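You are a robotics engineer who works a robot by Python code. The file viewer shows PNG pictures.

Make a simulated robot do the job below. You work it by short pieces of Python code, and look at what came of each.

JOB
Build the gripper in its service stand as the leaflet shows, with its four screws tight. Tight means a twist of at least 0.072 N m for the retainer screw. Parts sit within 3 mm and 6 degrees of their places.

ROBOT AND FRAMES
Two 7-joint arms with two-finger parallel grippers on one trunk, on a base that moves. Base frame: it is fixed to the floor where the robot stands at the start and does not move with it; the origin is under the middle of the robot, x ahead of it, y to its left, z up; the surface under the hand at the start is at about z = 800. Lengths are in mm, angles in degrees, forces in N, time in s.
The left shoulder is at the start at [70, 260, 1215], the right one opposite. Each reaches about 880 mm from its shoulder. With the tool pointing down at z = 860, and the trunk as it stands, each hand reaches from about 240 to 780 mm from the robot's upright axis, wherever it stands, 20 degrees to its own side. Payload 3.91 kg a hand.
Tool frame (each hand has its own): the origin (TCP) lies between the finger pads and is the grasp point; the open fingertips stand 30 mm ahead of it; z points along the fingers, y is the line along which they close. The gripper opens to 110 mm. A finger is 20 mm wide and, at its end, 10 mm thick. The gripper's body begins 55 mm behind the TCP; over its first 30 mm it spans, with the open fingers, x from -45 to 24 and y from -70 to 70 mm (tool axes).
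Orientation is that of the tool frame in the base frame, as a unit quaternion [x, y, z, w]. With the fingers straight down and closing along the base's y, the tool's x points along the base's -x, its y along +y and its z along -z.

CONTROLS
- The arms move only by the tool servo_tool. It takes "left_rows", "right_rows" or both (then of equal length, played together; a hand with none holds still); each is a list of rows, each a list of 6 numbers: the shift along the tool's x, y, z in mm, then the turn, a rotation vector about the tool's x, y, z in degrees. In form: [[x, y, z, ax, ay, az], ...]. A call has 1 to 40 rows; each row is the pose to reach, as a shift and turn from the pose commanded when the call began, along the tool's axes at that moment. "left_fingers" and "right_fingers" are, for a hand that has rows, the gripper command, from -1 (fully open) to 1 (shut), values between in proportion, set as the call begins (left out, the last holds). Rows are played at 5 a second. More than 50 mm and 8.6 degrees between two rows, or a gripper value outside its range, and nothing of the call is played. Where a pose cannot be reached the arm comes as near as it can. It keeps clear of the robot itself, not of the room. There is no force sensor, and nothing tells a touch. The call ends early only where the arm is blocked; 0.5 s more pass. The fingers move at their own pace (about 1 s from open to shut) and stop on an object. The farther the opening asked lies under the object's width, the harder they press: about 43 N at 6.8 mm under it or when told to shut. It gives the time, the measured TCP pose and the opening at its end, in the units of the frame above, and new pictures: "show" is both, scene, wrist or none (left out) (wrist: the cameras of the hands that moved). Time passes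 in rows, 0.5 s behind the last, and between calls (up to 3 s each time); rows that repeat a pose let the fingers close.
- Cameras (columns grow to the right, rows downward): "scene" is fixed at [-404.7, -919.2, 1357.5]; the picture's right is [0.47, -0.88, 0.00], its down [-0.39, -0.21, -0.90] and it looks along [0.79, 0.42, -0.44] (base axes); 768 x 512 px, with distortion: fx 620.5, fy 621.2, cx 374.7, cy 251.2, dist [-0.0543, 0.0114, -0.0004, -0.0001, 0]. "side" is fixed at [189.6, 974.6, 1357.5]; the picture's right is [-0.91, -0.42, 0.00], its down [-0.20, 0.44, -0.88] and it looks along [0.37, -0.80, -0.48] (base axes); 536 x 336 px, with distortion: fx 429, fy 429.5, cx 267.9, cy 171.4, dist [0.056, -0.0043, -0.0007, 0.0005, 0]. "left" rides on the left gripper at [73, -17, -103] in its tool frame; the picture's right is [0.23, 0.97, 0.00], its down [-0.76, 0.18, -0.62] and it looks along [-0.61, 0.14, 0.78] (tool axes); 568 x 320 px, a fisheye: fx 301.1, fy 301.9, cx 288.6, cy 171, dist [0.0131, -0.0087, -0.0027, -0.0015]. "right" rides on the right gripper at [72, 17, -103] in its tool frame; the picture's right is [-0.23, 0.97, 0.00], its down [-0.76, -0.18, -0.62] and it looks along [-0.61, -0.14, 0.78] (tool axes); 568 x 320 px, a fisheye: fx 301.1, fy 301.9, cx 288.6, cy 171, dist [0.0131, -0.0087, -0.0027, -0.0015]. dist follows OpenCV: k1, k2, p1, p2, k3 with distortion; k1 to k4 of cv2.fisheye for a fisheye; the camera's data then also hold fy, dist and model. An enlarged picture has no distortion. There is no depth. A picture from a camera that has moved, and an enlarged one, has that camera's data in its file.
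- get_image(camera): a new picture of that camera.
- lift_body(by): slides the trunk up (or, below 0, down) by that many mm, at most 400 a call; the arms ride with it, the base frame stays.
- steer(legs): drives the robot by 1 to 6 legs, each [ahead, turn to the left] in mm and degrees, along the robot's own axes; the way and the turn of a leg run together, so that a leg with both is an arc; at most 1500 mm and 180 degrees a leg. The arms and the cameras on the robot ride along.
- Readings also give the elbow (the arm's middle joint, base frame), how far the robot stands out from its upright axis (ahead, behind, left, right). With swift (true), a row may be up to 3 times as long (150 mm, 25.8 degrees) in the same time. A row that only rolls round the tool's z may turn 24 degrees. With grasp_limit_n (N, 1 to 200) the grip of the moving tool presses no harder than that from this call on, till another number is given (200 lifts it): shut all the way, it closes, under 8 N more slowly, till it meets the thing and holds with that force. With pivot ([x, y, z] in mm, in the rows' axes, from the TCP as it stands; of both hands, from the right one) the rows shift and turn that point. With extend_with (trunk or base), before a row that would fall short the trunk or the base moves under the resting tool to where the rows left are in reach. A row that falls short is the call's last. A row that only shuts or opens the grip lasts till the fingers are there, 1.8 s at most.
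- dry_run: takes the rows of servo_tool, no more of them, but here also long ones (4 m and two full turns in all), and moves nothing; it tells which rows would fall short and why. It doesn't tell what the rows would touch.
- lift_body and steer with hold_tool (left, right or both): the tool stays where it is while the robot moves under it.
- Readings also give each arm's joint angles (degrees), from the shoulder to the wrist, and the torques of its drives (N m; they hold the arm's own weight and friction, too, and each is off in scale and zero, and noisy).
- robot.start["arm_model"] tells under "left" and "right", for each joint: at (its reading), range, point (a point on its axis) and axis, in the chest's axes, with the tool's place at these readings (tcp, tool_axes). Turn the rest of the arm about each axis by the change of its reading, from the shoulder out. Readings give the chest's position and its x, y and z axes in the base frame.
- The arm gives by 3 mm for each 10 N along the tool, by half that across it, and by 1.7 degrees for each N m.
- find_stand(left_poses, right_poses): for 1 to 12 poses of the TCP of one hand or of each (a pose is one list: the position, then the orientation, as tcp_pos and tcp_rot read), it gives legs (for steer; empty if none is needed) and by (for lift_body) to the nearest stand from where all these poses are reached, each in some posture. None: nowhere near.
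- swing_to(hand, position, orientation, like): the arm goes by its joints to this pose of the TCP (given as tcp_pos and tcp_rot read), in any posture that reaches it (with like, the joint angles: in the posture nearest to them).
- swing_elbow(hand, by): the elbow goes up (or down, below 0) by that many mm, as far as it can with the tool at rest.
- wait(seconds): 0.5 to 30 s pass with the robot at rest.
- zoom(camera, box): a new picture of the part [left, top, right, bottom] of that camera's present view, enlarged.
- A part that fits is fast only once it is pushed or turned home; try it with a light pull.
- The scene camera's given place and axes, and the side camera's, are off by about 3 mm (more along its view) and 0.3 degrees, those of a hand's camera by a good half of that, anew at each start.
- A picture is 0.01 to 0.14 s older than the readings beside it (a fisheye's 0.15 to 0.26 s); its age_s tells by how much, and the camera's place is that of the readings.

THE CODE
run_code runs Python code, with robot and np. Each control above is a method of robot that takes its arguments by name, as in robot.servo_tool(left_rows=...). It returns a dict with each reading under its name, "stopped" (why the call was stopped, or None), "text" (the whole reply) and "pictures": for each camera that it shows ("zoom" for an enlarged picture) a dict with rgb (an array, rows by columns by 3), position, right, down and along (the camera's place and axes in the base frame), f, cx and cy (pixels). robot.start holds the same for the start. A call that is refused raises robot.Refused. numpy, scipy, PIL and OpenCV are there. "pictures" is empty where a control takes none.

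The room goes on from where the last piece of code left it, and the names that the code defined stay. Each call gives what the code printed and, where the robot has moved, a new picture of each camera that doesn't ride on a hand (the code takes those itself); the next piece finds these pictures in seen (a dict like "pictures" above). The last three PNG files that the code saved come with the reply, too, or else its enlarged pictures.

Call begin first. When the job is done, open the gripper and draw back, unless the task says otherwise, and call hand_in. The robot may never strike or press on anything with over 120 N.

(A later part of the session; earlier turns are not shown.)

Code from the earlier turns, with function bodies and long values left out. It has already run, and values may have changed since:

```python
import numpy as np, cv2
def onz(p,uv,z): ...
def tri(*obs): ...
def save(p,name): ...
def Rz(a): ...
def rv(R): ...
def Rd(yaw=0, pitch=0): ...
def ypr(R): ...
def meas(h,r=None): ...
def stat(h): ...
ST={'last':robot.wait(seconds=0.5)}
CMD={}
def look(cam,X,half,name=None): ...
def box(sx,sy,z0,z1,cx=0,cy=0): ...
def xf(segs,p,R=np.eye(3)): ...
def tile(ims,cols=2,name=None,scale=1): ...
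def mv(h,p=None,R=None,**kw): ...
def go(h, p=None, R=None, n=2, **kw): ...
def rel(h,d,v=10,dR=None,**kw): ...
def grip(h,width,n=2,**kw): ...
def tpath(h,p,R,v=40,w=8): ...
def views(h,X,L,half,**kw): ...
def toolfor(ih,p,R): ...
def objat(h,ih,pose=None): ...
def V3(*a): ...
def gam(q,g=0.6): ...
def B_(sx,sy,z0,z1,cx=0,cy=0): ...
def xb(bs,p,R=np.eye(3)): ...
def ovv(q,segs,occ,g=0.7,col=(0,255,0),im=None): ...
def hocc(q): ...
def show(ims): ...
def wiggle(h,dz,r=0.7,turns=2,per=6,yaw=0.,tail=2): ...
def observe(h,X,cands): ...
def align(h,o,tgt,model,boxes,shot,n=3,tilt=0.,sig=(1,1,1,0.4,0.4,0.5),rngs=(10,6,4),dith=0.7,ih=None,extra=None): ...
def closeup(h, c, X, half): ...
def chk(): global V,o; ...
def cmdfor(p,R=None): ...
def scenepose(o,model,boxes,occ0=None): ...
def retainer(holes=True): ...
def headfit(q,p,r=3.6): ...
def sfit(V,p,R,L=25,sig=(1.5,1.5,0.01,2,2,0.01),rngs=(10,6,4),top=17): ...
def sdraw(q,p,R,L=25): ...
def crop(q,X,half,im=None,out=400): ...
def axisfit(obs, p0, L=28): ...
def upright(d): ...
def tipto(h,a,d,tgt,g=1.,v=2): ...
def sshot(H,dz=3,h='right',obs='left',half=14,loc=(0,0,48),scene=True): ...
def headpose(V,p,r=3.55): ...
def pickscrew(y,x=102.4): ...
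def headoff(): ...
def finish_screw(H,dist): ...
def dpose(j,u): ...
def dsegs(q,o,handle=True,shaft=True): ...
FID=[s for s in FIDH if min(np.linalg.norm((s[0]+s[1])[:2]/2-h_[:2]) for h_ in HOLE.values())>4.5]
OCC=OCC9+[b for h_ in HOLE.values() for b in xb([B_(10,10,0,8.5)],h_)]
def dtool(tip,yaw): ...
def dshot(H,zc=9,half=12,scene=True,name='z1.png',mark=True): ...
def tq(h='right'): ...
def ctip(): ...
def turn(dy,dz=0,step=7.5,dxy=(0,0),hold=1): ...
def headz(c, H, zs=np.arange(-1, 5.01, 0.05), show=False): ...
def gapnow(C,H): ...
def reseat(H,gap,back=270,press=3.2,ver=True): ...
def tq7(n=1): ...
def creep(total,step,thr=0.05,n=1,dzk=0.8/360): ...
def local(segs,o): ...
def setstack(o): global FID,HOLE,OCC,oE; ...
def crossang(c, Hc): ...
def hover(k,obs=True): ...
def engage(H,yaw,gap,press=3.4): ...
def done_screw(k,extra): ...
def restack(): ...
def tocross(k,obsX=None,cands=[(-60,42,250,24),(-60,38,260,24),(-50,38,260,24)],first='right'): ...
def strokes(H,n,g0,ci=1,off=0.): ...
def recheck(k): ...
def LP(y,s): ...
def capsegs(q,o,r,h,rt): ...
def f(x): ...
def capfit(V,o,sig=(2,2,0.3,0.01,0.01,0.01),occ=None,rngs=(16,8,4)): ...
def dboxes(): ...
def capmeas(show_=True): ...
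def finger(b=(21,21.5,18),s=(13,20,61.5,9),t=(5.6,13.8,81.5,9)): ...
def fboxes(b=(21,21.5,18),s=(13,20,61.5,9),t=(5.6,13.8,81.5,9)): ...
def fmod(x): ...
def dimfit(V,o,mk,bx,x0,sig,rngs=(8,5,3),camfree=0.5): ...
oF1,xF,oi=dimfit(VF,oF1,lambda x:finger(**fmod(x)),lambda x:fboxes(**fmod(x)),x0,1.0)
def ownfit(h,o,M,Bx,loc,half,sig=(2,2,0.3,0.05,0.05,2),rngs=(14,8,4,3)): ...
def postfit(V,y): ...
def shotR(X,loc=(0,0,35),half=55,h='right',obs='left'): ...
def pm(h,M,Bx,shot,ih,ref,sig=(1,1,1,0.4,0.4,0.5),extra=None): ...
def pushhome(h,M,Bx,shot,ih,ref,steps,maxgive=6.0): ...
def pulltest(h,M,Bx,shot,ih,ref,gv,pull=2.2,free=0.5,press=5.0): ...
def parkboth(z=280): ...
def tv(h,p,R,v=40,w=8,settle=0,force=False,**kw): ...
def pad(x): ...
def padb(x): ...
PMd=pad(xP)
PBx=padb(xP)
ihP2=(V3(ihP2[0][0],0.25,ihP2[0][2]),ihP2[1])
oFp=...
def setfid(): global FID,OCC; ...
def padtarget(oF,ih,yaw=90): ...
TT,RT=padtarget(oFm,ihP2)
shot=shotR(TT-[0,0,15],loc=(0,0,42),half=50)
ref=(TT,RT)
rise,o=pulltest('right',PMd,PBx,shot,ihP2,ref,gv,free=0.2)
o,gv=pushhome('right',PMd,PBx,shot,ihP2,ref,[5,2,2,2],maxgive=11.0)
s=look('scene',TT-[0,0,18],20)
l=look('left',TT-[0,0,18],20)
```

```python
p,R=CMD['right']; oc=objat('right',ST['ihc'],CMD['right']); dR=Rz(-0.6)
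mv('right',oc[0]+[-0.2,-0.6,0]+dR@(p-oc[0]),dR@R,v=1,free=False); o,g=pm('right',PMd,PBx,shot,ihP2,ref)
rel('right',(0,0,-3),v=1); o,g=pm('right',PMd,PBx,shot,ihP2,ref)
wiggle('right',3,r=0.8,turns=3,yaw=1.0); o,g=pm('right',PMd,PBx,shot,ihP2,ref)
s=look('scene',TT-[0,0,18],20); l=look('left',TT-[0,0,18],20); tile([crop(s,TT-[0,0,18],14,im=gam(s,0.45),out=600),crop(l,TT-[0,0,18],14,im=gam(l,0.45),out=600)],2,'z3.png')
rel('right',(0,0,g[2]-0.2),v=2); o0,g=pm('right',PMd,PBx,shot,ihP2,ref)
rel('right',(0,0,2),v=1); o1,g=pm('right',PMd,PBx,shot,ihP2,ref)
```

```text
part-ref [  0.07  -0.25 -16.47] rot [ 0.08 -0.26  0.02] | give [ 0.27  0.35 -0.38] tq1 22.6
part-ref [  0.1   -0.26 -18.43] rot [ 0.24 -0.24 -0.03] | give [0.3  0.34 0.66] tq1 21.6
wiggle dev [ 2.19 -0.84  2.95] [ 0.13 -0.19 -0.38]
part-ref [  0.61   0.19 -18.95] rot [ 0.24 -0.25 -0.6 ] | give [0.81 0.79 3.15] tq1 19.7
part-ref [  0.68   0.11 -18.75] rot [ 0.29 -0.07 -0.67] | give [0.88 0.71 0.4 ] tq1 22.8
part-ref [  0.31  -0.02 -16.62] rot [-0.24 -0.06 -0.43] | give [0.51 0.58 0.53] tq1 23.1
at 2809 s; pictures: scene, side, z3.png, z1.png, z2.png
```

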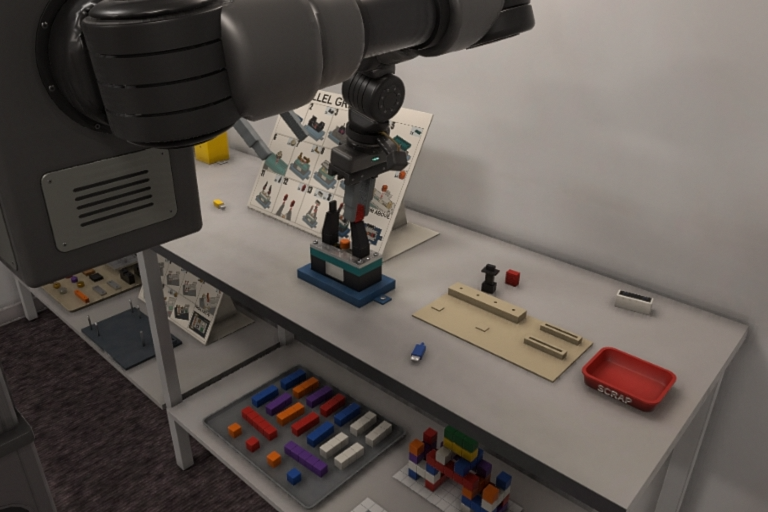

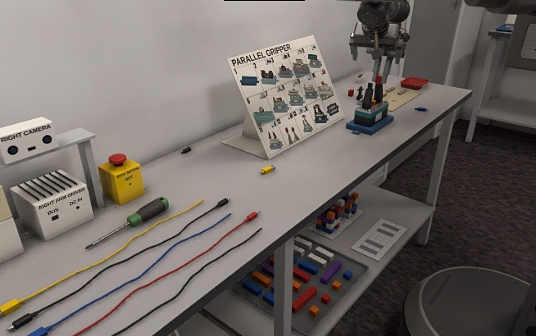

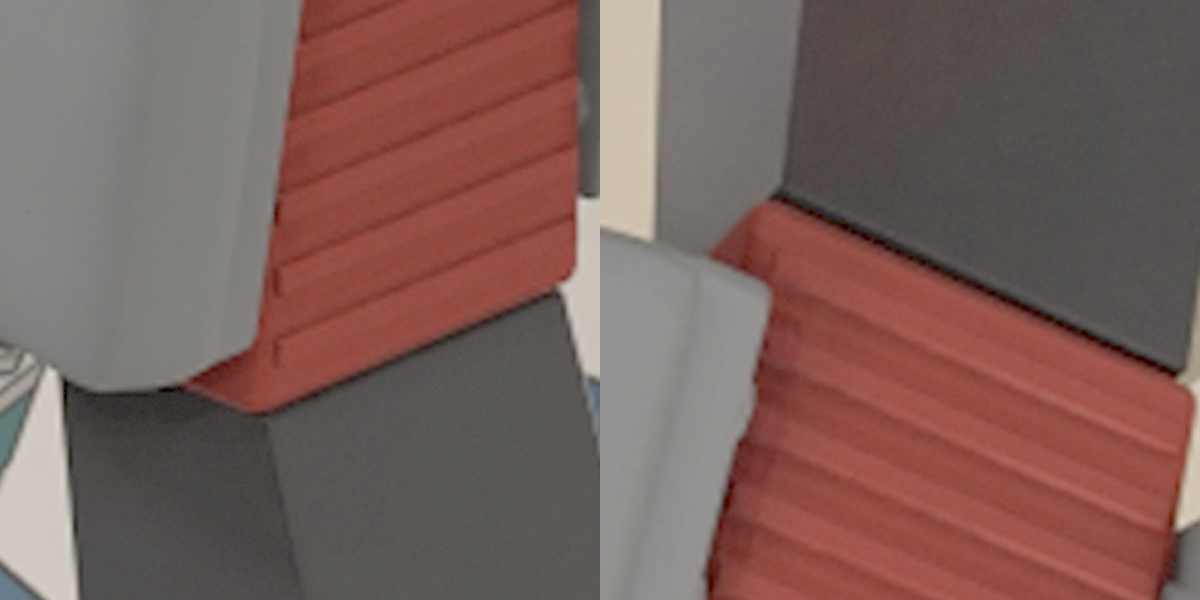

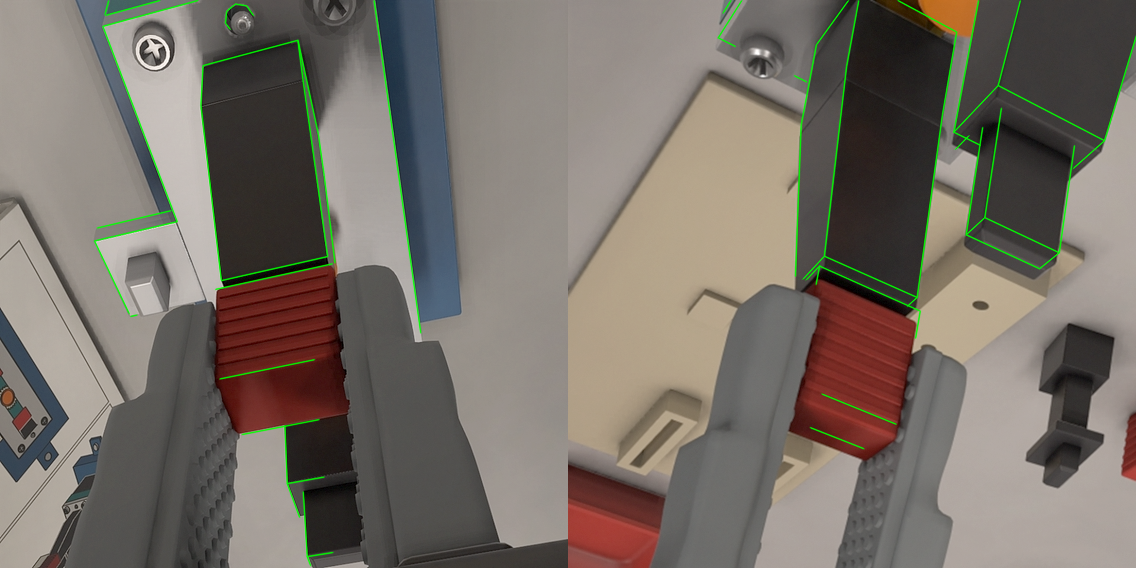

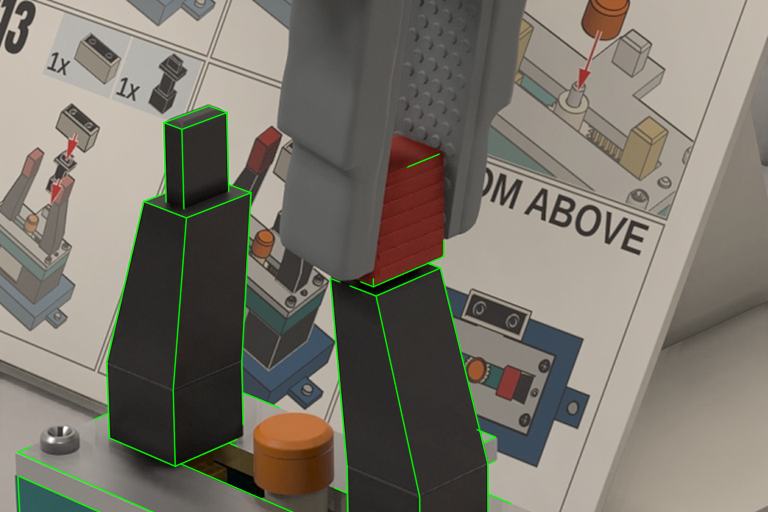

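```python
import datetime, inspect
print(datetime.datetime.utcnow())
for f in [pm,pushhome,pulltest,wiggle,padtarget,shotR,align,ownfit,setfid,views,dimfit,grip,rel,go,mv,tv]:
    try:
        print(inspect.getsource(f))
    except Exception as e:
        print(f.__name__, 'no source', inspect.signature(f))
print(stat())
```

```text
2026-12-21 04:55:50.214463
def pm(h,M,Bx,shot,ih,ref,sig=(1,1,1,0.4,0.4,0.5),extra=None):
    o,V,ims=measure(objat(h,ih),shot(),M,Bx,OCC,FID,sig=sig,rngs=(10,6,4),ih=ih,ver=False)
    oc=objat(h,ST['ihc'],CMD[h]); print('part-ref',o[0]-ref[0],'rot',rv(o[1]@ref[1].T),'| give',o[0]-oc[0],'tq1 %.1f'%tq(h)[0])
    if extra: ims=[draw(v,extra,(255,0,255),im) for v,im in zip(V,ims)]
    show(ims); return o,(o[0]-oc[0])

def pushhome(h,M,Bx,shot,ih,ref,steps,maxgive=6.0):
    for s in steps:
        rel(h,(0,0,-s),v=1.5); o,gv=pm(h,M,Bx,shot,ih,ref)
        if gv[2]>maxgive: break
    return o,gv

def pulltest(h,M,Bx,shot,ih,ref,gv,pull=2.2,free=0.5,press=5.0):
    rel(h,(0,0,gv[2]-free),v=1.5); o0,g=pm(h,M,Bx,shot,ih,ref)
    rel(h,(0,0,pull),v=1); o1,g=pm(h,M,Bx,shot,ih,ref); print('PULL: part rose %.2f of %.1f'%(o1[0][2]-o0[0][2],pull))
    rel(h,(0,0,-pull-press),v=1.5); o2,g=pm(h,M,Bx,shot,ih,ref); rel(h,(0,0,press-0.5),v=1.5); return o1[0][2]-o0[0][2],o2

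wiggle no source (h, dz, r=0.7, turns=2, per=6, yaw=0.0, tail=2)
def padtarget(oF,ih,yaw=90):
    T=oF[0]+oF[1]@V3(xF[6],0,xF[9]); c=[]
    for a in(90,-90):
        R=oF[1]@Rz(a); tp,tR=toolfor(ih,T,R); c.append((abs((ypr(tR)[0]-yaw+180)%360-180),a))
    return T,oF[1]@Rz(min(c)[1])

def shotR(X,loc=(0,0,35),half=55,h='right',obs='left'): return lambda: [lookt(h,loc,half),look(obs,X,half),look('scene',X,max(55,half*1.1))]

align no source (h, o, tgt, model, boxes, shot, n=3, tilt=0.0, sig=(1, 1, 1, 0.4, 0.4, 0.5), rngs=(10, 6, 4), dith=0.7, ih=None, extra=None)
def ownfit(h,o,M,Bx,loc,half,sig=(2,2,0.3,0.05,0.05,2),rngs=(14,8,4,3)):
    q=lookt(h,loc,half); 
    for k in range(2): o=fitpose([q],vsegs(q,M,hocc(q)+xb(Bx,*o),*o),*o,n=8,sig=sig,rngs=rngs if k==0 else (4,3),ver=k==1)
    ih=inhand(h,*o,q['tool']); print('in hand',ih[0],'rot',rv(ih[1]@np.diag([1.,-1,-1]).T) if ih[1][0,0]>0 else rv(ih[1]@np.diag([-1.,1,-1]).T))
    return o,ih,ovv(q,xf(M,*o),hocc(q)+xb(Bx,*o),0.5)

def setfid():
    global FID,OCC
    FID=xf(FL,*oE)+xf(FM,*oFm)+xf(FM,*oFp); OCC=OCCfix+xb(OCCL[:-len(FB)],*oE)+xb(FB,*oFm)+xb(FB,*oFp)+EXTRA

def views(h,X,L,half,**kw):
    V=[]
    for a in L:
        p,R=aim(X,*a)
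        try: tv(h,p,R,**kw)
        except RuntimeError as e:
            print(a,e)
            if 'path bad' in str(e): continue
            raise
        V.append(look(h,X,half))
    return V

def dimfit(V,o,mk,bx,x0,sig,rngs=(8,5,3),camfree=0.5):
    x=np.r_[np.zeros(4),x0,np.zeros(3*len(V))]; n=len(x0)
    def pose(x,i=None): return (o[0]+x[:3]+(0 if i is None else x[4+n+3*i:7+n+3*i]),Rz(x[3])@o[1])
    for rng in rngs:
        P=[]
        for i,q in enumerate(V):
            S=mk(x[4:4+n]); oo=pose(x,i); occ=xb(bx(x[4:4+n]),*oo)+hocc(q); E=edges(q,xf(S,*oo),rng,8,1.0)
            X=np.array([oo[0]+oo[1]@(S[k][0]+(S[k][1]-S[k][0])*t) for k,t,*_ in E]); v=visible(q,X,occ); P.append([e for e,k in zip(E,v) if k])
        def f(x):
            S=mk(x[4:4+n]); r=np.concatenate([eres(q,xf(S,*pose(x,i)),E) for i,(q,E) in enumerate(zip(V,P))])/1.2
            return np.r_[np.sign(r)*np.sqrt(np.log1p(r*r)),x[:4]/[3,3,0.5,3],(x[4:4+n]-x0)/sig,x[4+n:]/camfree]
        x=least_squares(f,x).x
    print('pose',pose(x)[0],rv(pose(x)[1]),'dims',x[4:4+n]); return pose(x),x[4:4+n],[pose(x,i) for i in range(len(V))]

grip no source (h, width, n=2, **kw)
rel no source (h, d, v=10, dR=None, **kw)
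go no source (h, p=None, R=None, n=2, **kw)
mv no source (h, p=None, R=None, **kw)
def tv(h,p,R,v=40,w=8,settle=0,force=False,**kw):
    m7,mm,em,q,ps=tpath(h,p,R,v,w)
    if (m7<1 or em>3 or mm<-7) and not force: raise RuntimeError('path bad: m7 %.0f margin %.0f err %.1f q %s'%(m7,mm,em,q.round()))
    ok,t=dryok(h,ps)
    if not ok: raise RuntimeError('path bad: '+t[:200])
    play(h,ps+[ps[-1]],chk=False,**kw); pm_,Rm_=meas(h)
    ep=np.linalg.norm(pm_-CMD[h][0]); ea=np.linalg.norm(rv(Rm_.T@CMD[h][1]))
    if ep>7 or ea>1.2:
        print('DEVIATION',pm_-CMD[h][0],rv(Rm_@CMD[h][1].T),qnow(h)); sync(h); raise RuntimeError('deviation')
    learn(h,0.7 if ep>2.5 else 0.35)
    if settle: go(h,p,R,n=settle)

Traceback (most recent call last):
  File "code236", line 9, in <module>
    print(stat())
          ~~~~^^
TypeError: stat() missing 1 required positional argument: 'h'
at 2809 s; pictures: none, as the robot has not moved
```

```python
print(stat('right')); print(stat('left'))
o,gv=pm('right',PMd,PBx,shot,ihP2,ref)
o,gv=pushhome('right',PMd,PBx,shot,ihP2,ref,[2.5,2.5],maxgive=5)
print(xF, ref, TT)
```

```text
right p [  1.06 -33.25 170.7 ] ypr [89.98 10.67 -0.25] w 20.9 q [96.0, 7.7, -109.0, 92.5, -60.8, 5.9, 85.2] dcmd [ 2.48 -0.77  0.71]
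None
left p [-45.57 113.3  268.2 ] ypr [-71.96  42.13  -0.03] w 109.4 q [97.4, 48.0, -102.9, 127.8, -39.3, -5.7, 95.4] dcmd [ 1.18 -1.33  0.4 ]
None
part-ref [  0.3   -0.02 -16.63] rot [-0.27 -0.04 -0.32] | give [0.5  0.58 0.51] tq1 23.1
part-ref [  0.44  -0.   -18.8 ] rot [-0.04 -0.15 -0.42] | give [0.64 0.6  0.84] tq1 22.8
part-ref [  0.42  -0.07 -18.47] rot [ 0.26 -0.1  -0.37] | give [0.62 0.53 3.68] tq1 20.0
[21.78 21.56 18.98 13.66 19.89 61.99  8.95  5.7  13.8  80.96] (array([ -0.13, -29.57, 150.31]), array([[-1.,  0., -0.],
       [-0., -1., -0.],
       [-0., -0.,  1.]])) [ -0.13 -29.57 150.31]
at 2811 s; pictures: scene, side, z1.png, z2.png
```

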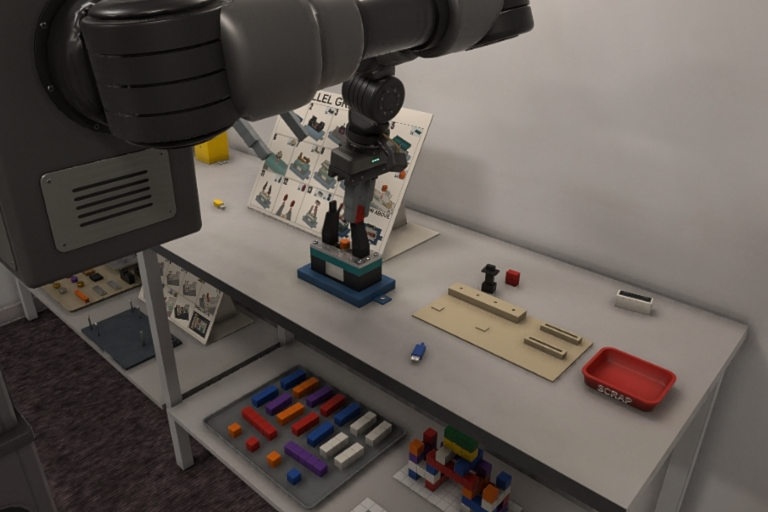

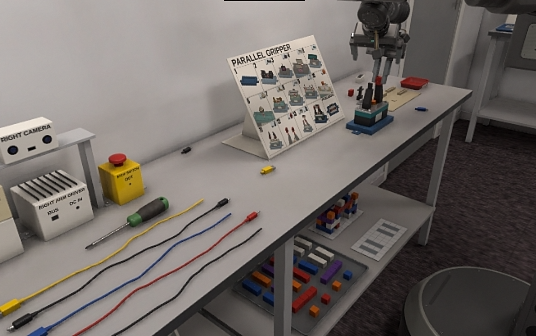

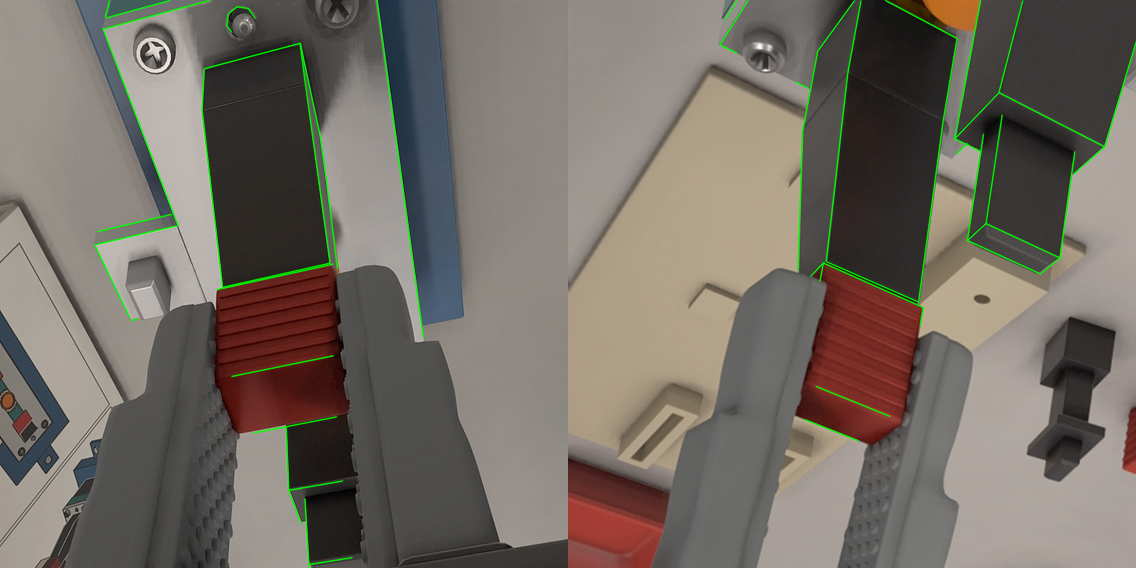

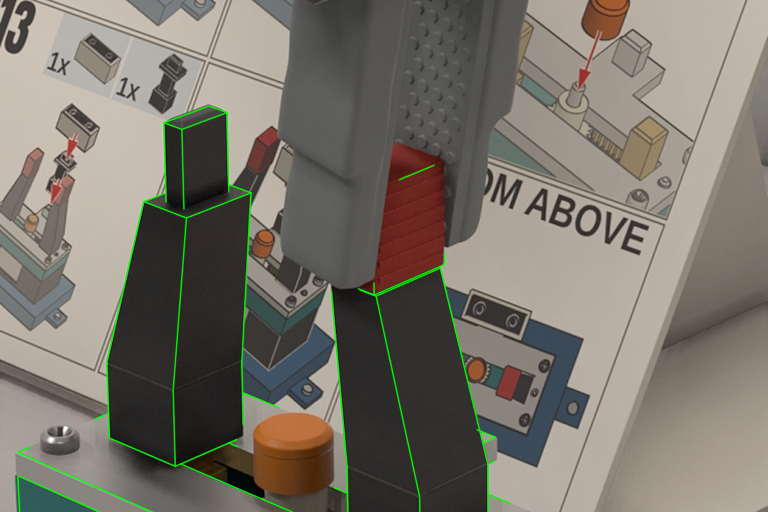

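```python
h='right'
rel(h,(0,0,gv[2]-0.6),v=1.5)
o,gv=pm(h,PMd,PBx,shot,ihP2,ref)
grip(h,36,5)
rel(h,(0,-2,15),v=8); rel(h,(0,-10,60),v=25)
X=V3(0,-30,143)
V=[look('right',X,45),look('left',X,45),look('scene',X,55)]
oPadm=o
show([ovv(q,xf(PMd,*oPadm),xb(PBx,*oPadm)+OCC,0.5) for q in V])
```

```text
part-ref [  0.46  -0.05 -18.46] rot [ 0.14 -0.08 -0.47] | give [0.66 0.55 0.61] tq1 21.6
at 2817 s; pictures: scene, side, z1.png, z2.png
```

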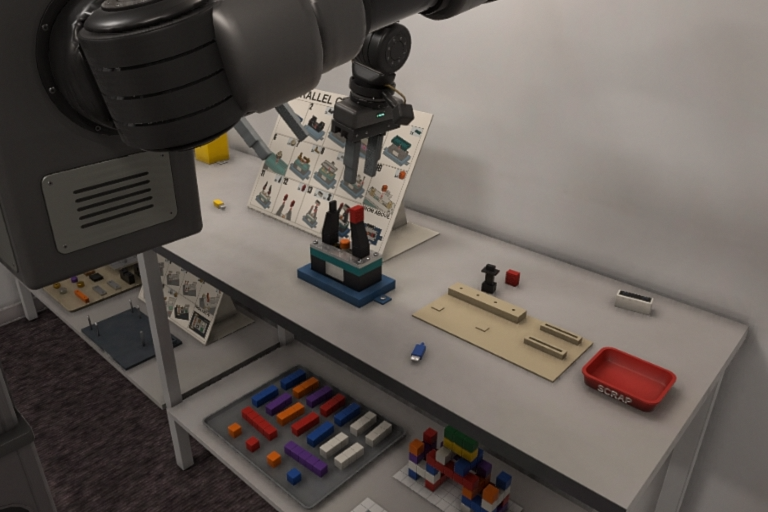

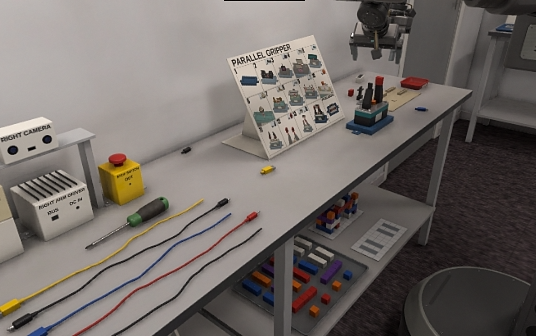

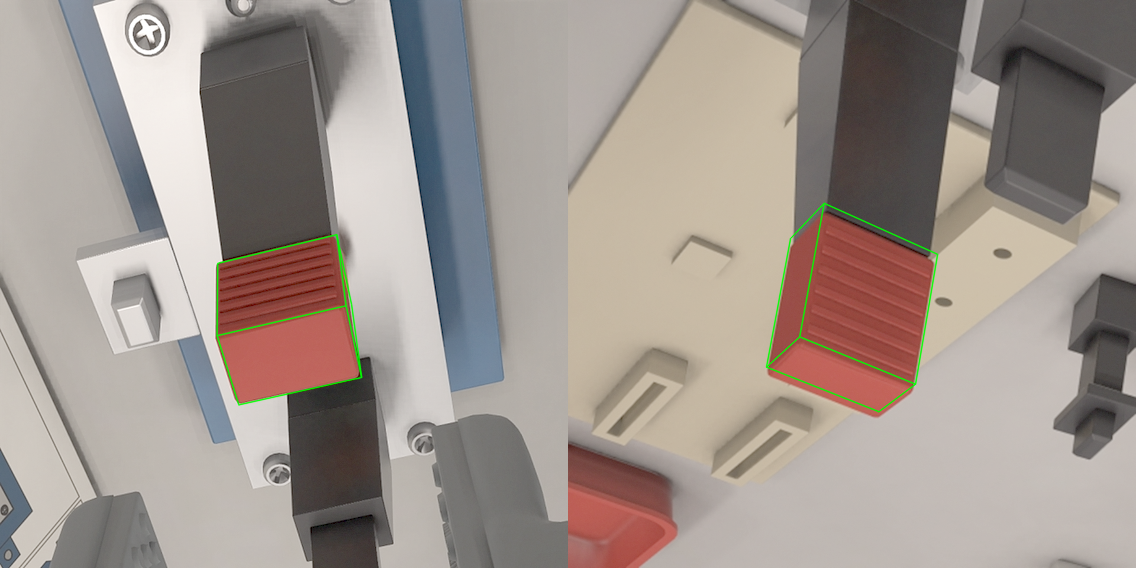

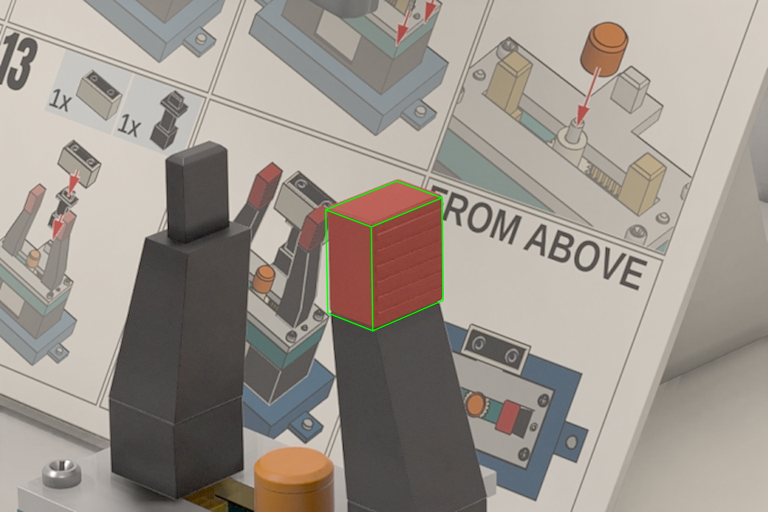

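```python
EXTRA=xb(PBx,*oPadm); setfid()
grip('right',60,3)
V=views('right',V3(178,-213,20),[(30,25,300,22),(90,22,300,22),(140,10,300,22)],55)
stat('right')
show([gam(q['rgb'],0.6) if isinstance(q,dict) and 'rgb' in q else q for q in V])
VB=V
```

```text
(140, 10, 300, 22) path bad: m7 120 margin -26 err 19.3 q [  83.    0. -173.    2.    0.   89.   39.]
right p [ 178.68 -316.44  166.2 ] ypr [89.99 21.86  0.05] w 60.0 q [94.0, 19.2, -133.1, 39.7, -47.3, 52.3, 37.9] dcmd [ 0.43 -0.33 -0.8 ]
at 2824 s; pictures: scene, side, z1.png
```

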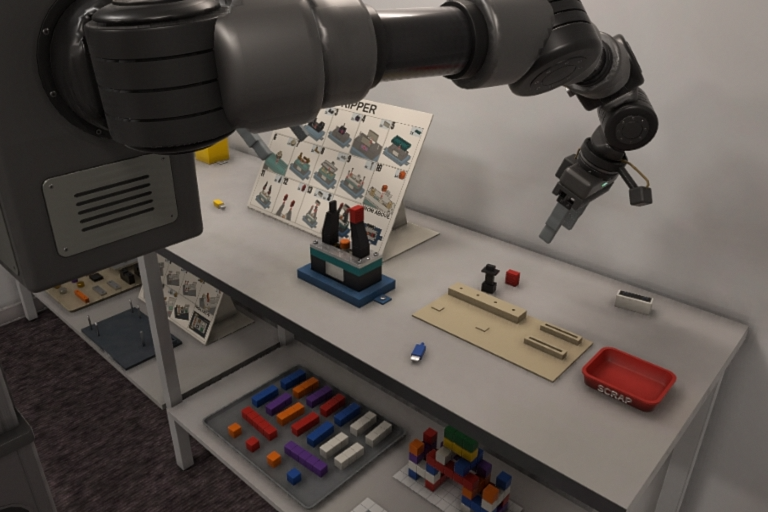

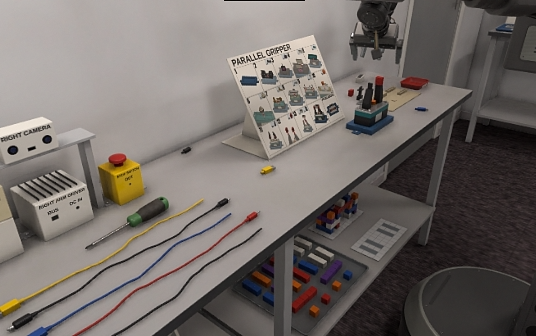

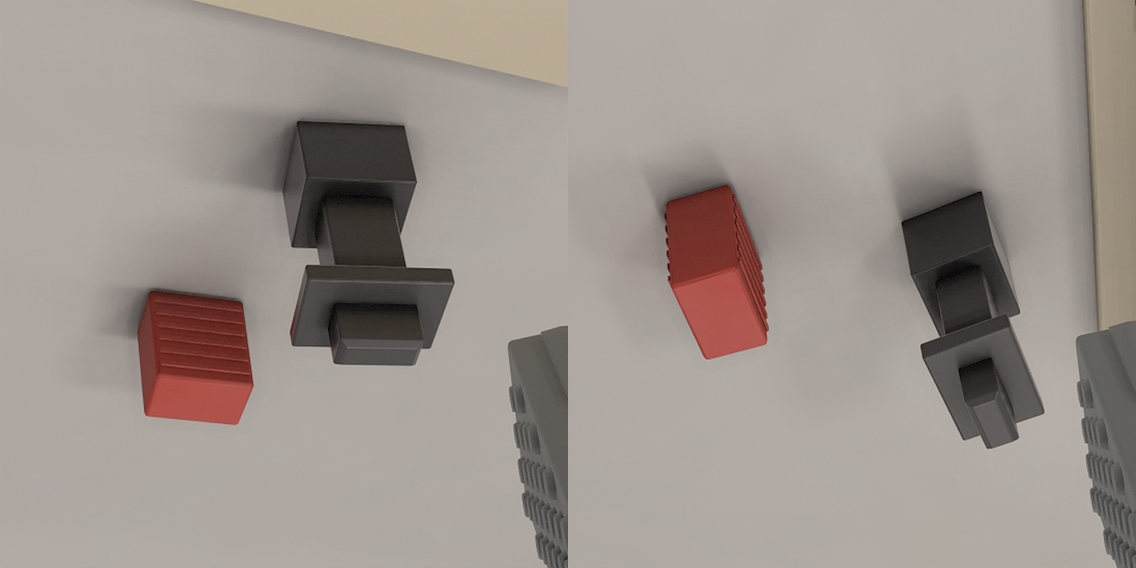

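```python
c=np.array([onz(V[1],uv,24.1) for uv in [(103,283),(170,266),(200,343),(138,359)]]); print(c)
ctr=c.mean(0); ctr[2]=0; d=(c[3]-c[0]+c[2]-c[1]); yawp=np.degrees(np.arctan2(d[1],d[0])); print(ctr,yawp)
VS=V+[look('scene',V3(178,-213,20),55)]
xP=np.array([21.66,13.6,24.09])
oP1,xx,pv=dimfit(V,(ctr,Rz(yawp)),pad,padb,xP,np.array([0.2,0.2,0.2]))
# bracket points
for a,b in [((305,267),(922-568,343)),((453,270),(961-568,430)),((299,121),(981-568,192))]:
    pass
print('base corners',[onz(V[1],uv,0).round(1) for uv in [(902-568,222),(981-568,192)]],[onz(V[0],uv,0).round(1) for uv in [(299,121),(405,125)]])
print('plate top corner -Y,-X',tri((V[0],(305,280)),(V[1],(1011-568,325))))
print('plate top corner +Y,-X',tri((V[0],(454,283)),(V[1],(1045-568,412))))
print('plate top corner -Y,+X',tri((V[0],(293,345)),(V[1],(924-568,357))))
print('base top -Y,-X',tri((V[0],(306,178)),(V[1],(993-568,243))))
print('base top +Y,-X',tri((V[0],(416,182)),(V[1],(1019-568,314))))
print('tenon top -Y,-X',tri((V[0],(343,347)),(V[1],(996-568,399))))
show([ovv(q,xf(pad(xx),*p),xb(padb(xx),*p),0.6) for q,p in zip(V,pv)]+[gam(VS[2]['rgb'],0.6)])
```

```text
[[ 210.97 -233.     24.1 ]
 [ 197.26 -233.3    24.1 ]
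 [ 196.55 -211.54   24.1 ]
 [ 210.11 -211.     24.1 ]]
[ 203.72 -222.21    0.  ] 92.04930789693942
pose [ 203.79 -223.67    0.64] [ 0.    0.   93.16] dims [21.45 13.97 24.47]
base corners [array([ 164.9, -213.1,    0. ]), array([ 147.6, -216.1,    0. ])] [array([ 149.1, -217.6,    0. ]), array([ 145. , -196.5,    0. ])]
plate top corner -Y,-X (array([ 147.93, -222.34,   44.12]), [0.15, 0.15])
plate top corner +Y,-X (array([ 143.22, -194.7 ,   43.46]), [0.05, 0.05])
plate top corner -Y,+X (array([ 165.15, -218.24,   43.35]), [0.2, 0.2])
base top -Y,-X (array([ 147.58, -218.83,   17.96]), [0.24, 0.24])
base top +Y,-X (array([ 144.03, -197.41,   17.56]), [0.29, 0.29])
tenon top -Y,-X (array([ 153.12, -214.17,   53.89]), [0.3, 0.3])
at 2824 s; pictures: z1.png, z2.png
```

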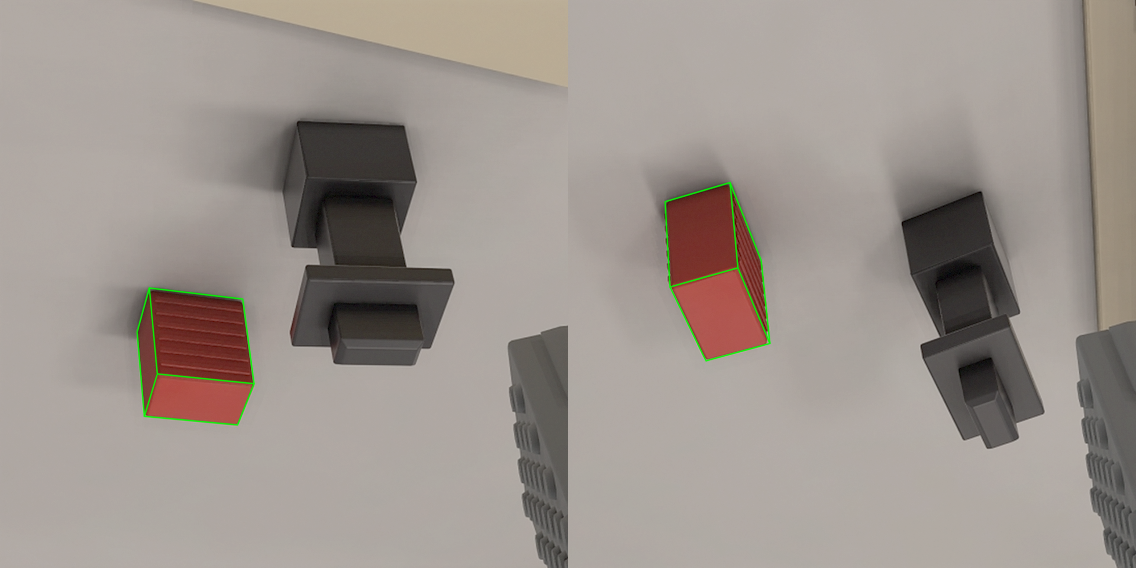

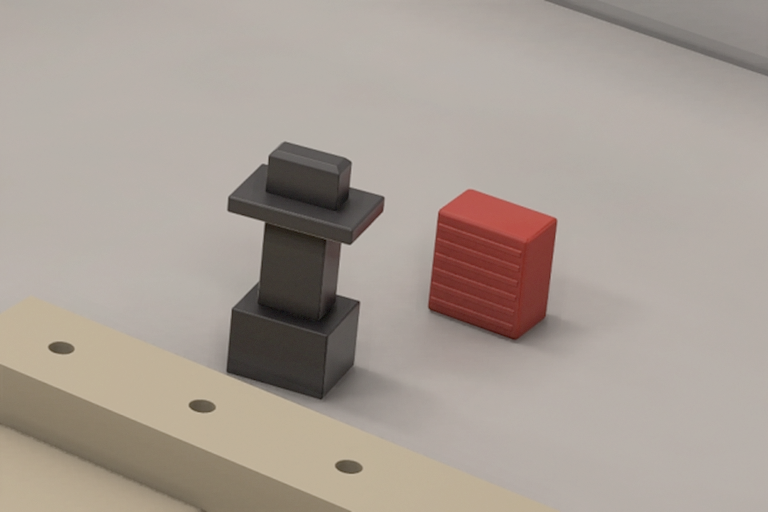

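```python
def brk(x): return box(x[0],x[1],0,x[2])+box(x[3],x[4],x[2],x[5])+box(x[6],x[7],x[5],x[8])+box(x[9],x[10],x[8],x[11])
def brkb(x): return [B_(x[0],x[1],0,x[2]),B_(x[3],x[4],x[2],x[5]),B_(x[6],x[7],x[5],x[8]),B_(x[9],x[10],x[8],x[11])]
xB0=np.array([17.7,21.8,18,10,14,40,18,28,44,7,16,53.])
oB0=(V3(154.3,-206.4,0),Rz(10))
oB,xB,pv=dimfit(V,oB0,brk,brkb,xB0,np.ones(12)*1.0,rngs=(10,6,4,3))
show([ovv(q,xf(brk(xB),*p),xb(brkb(xB),*p),0.6) for q,p in zip(V,pv)])
print('ihP2',ihP2)
observe('left',V3(0,30,145),[(-72,42,310,20),(-60,35,320,20)])
stat('left')
for yaw in (3,183):
  for pitch in (0,10.7,20):
    R=Rd(yaw,pitch); p=V3(203.8,-223.7,34)
    print(yaw,pitch,tpath('right',p,R,40,8)[:4])
```

```text
pose [ 154.83 -205.51    0.36] [ 0.    0.   10.33] dims [17.76 21.73 16.29  9.64 13.75 38.18 17.83 27.69 41.85  6.85 15.87 50.86]
ihP2 (array([ 2.82,  0.25, 36.6 ]), array([[-0.  ,  0.98, -0.19],
       [ 1.  ,  0.  ,  0.  ],
       [ 0.  , -0.19, -0.98]]))
observer (-72, 42, 310, 20) [-46.75 173.88 262.17]
left p [-47.8  172.19 260.5 ] ypr [-71.8   42.05   0.  ] w 109.4 q [98.0, 57.5, -103.9, 127.6, -39.7, 0.5, 88.0] dcmd [-0.32 -0.51 -0.5 ]
3 0 (np.float64(-5.679257494106423), np.float64(-53.44677914421732), np.float64(13.653997017424714), array([  74.84,   -4.64, -181.84,   12.34,    1.11,   62.55, -177.68]))
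3 10.7 (np.float64(46.290854556324405), np.float64(13.375170894752458), np.float64(1.3862252354777008e-09), array([  76.19,   -3.32, -133.42,   15.38,  -49.93,   29.  ,  125.71]))
3 20 (np.float64(56.60911572563799), np.float64(21.334018460039772), np.float64(4.841260586847967e-13), array([ 74.52,  11.86, -99.38,  41.32, -52.38,  -9.66, 115.39]))
183 0 (np.float64(138.68700782836493), np.float64(-36.608101086904924), np.float64(15.238109736327381), array([  68.65,   -4.53, -181.65,   -1.36,   -0.14,   70.04,    1.12]))
183 10.7 (np.float64(122.61097884627762), np.float64(-33.76314934103655), np.float64(44.64904132325297), array([  72.47,   -4.38, -180.76,    4.91,    0.18,   78.45,    3.31]))
183 20 (np.float64(123.52338632798273), np.float64(-30.50032981986365), np.float64(79.05870681251079), array([  76.34,   -3.16, -177.5 ,   12.64,    0.25,   83.47,    6.  ]))
at 2825 s; pictures: scene, side, z1.png
```

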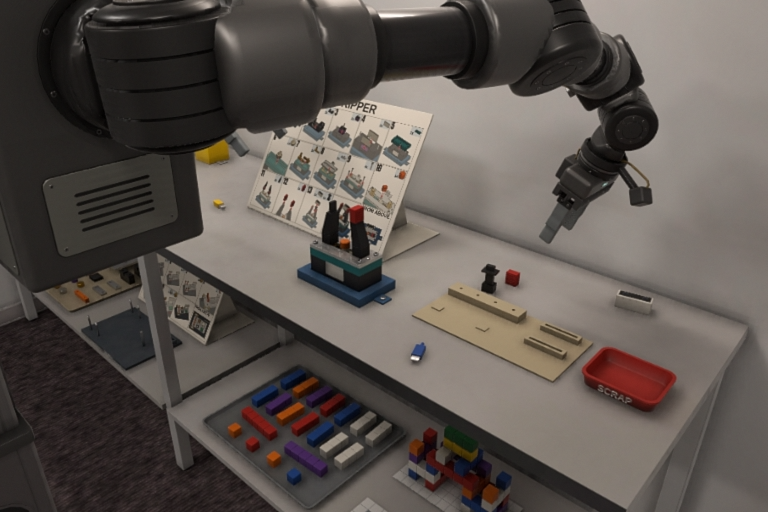

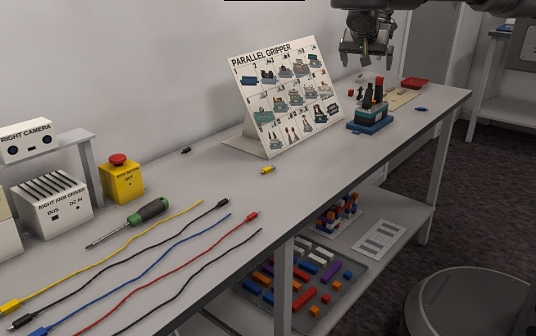

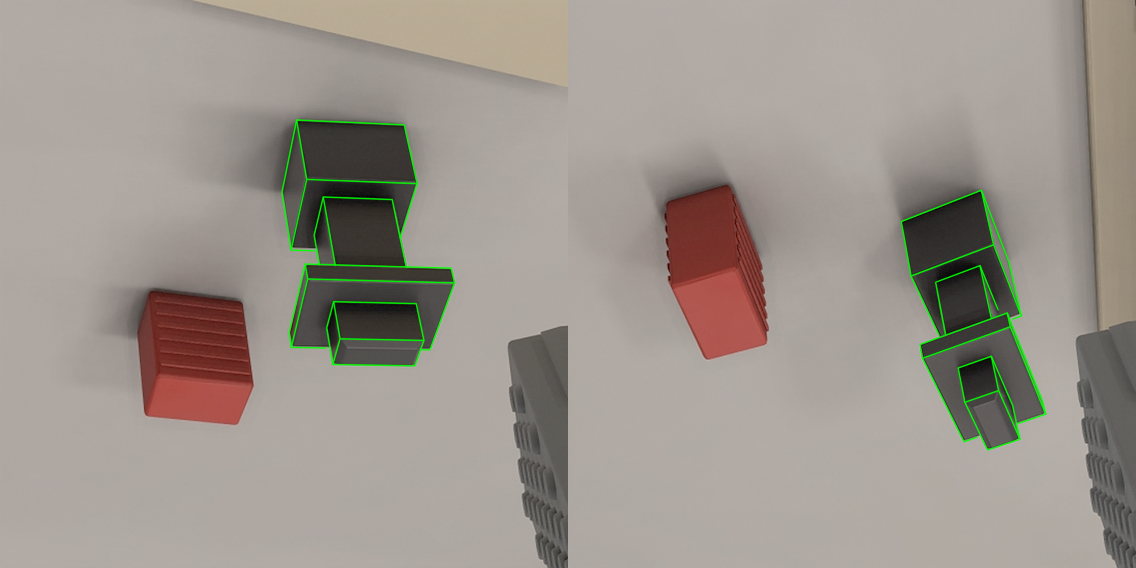

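```python
h='right'
BM=brk(xB); BB=brkb(xB); oBr=oB
Rg=Rd(3.2,13); loc=V3(3.1,0.25,36.6)
oP1=(V3(203.8,-223.6,0),Rz(93.2))
pg=oP1[0]-Rg@loc; print(pg)
tv(h,pg+V3(-8,0,100),Rg,width=42)
tv(h,pg+V3(-3,0,32),Rg,v=25,settle=2); stat(h)
o,ih,im=ownfit(h,oP1,PMd,PBx,(10,0,58),40)
print(o[0],rv(o[1])); show([im,gam(look('scene',V3(190,-215,40),70)['rgb'],0.7)])
```

```text
[ 198.61 -224.14   36.36]
right p [ 195.48 -224.7    68.  ] ypr [ 3.14 12.93  0.05] w 42.0 q [79.5, 8.7, -104.6, 36.7, -60.2, 0.6, 117.4] dcmd [-0.13 -0.56 -0.36]
fit d [-0.18  0.01  0.26 -0.   -0.01 -0.06] n 68 med 0.43 inl 0.85
in hand [ 6.85 -0.17 67.5 ] rot [-10.    10.41 -88.93]
[ 204.28 -224.36    0.63] [-0.01 -0.01 92.49]
at 2833 s; pictures: scene, side, z1.png
```

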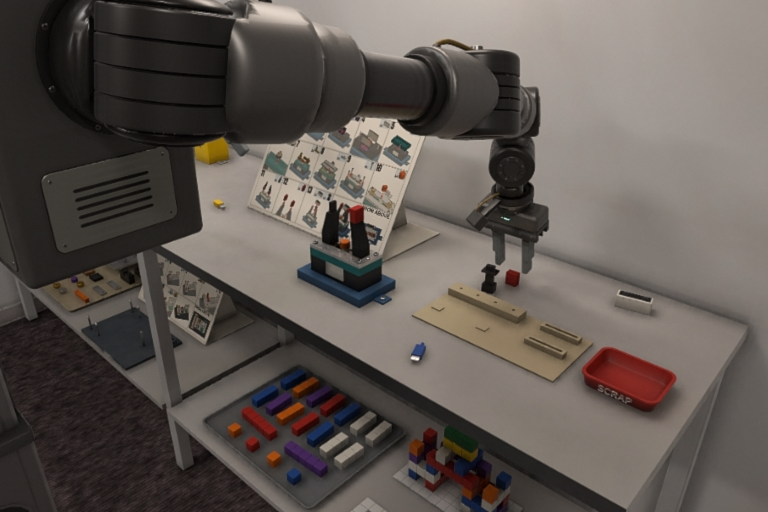

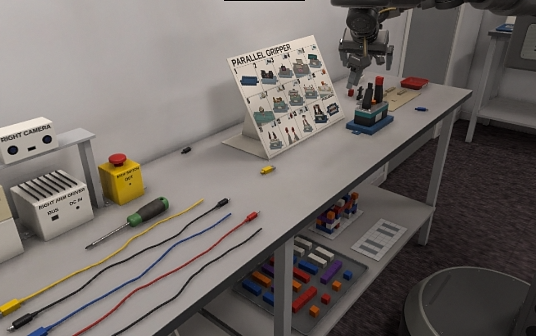

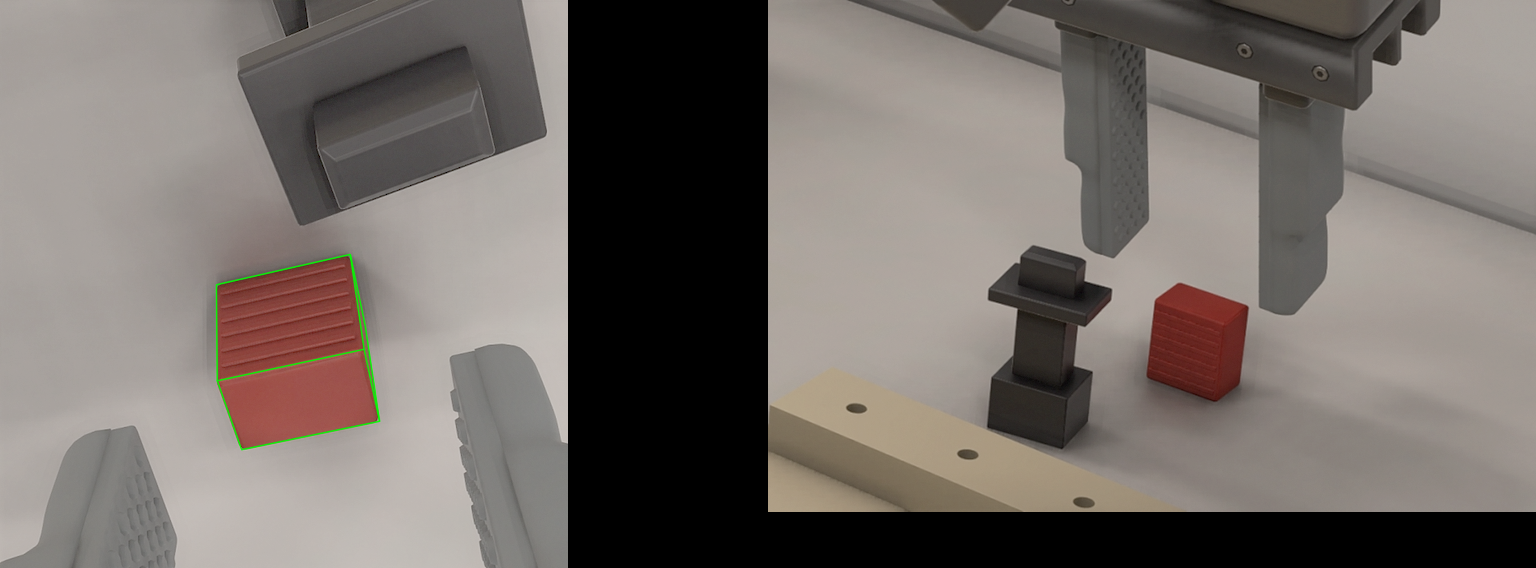

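```python
Rg=Rd(2.6,13); oP1=o
pg=o[0]-Rg@loc
tv(h,pg,Rg,v=15,settle=2); stat(h)
o,ih,im=ownfit(h,o,PMd,PBx,(3,0,26),36)
d=meas(h)[1]@(ih[0]-loc); d[2]=0; print('shift',d)
if np.linalg.norm(d)>0.4: rel(h,d,v=3)
grip(h,0,8,grasp_limit_n=45); stat(h)
o,ih,im1=ownfit(h,o,PMd,PBx,(3,0,26),36)
rel(h,(0,0,12),v=10); rel(h,(-5,0,60),v=30); go(h,n=2); stat(h)
o,ihP1,im2=ownfit(h,objat(h,ih),PMd,PBx,(3,0,26),36,sig=(0.5,0.5,0.5,1,1,1))
print(ihP1); show([im,im1,im2])
```

```text
right p [ 198.69 -225.5    36.2 ] ypr [ 2.68 13.05  0.  ] w 42.0 q [76.7, 4.1, -110.0, 26.7, -56.3, 6.6, 116.0] dcmd [-0.4  -0.66 -0.79]
fit d [ 0.13 -0.02 -0.14 -0.01 -0.01  0.  ] n 66 med 0.36 inl 0.80
in hand [ 3.28  0.14 36.48] rot [ -9.98  10.28 -89.52]
shift [-0.2  -0.11  0.  ]
right p [ 199.12 -225.18   35.7 ] ypr [ 2.68 13.05  0.  ] w 21.1 q [76.6, 3.7, -110.4, 25.9, -56.2, 7.1, 115.8] dcmd [ 0.04 -0.34 -1.29]
fit d [-0.  -0.   0.  -0.  -0.   0.1] n 23 med 0.52 inl 0.70
in hand [ 3.44  0.08 36.17] rot [10.19 10.02 89.06]
right p [ 195.05 -226.98  108.7 ] ypr [ 2.57 13.05  0.01] w 21.1 q [83.7, 11.5, -102.8, 43.7, -64.5, -0.7, 120.9] dcmd [ 0.96 -2.14 -0.29]
fit d [ 0.15  0.01 -0.18  0.08  0.1  -0.09] n 24 med 0.25 inl 1.00
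in hand [ 3.34  0.05 36.46] rot [-10.91  10.57 -89.45]
(array([ 3.34,  0.05, 36.46]), array([[-0.  ,  0.97, -0.24],
       [ 1.  ,  0.  , -0.  ],
       [-0.  , -0.24, -0.97]]))
at 2843 s; pictures: scene, side, z1.png, z2.png
```

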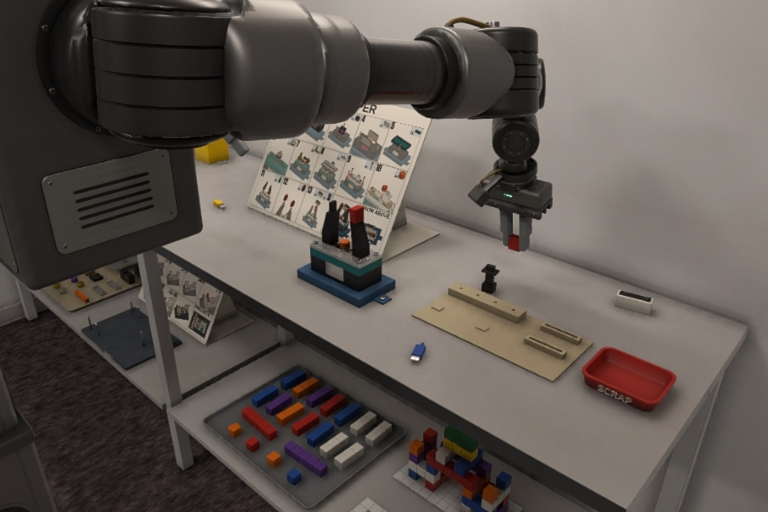

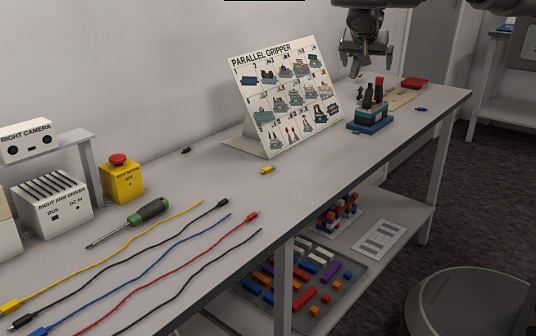

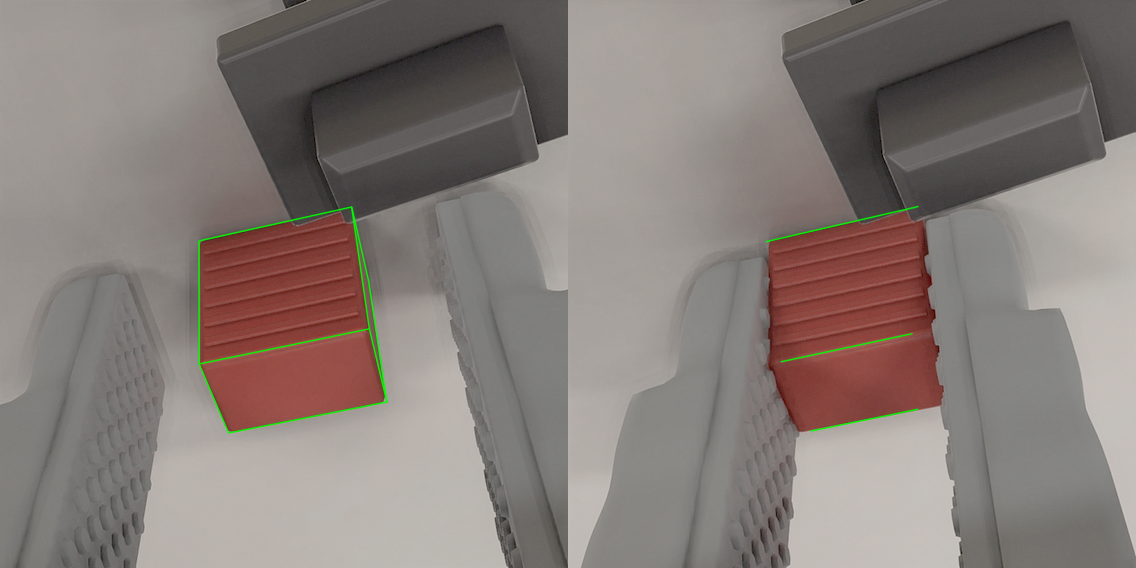

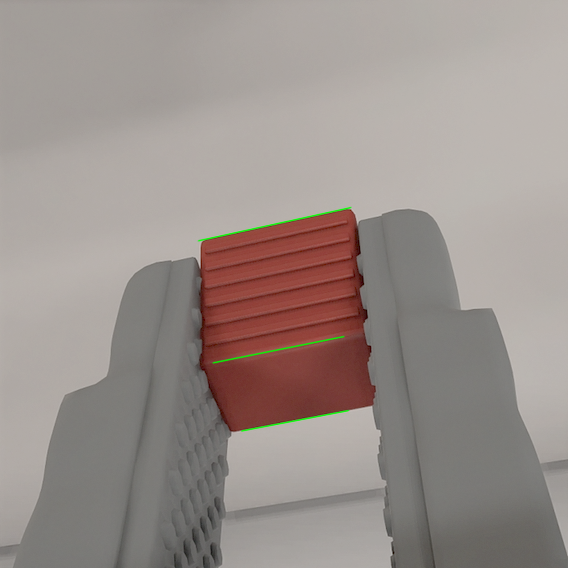

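```python
ihP1=(V3(3.42,0.2,36.3),ih[1])
TT,RT=padtarget(oFp,ihP1,90); print(TT,rv(RT))
tp,tR=toolfor(ihP1,TT,RT); print(tp,ypr(tR))
tv(h,V3(150,-220,250),Rd(30,13))
tv(h,V3(20,-90,250),tR)
tv(h,tp+V3(0,0,45),tR,v=30)
tv(h,tp+V3(0,0,12),tR,v=15,settle=2); stat(h); stat('left')
shot=shotR(TT+V3(0,0,-5),loc=(0,0,38),half=50)
V=shot(); show([ovv(q,FID+xf(PMd,*objat(h,ihP1)),OCC+hocc(q),0.6) for q in V])
```

```text
[  1.66  30.1  150.34] [  -0.61   -0.1  -180.  ]
[  2.17  25.38 186.49] [89.37 12.82  0.56]
right p [  2.08  25.46 198.  ] ypr [89.43 12.91  0.85] w 21.1 q [95.8, 1.5, -102.6, 85.5, -65.1, 8.7, 85.8] dcmd [-0.09  0.08 -0.49]
left p [-47.12 173.51 262.7 ] ypr [-71.84  42.13   0.1 ] w 109.4 q [98.5, 57.3, -105.0, 127.5, -38.9, 0.4, 87.9] dcmd [0.37 0.81 1.7 ]
at 2851 s; pictures: scene, side, z1.png, z2.png
```

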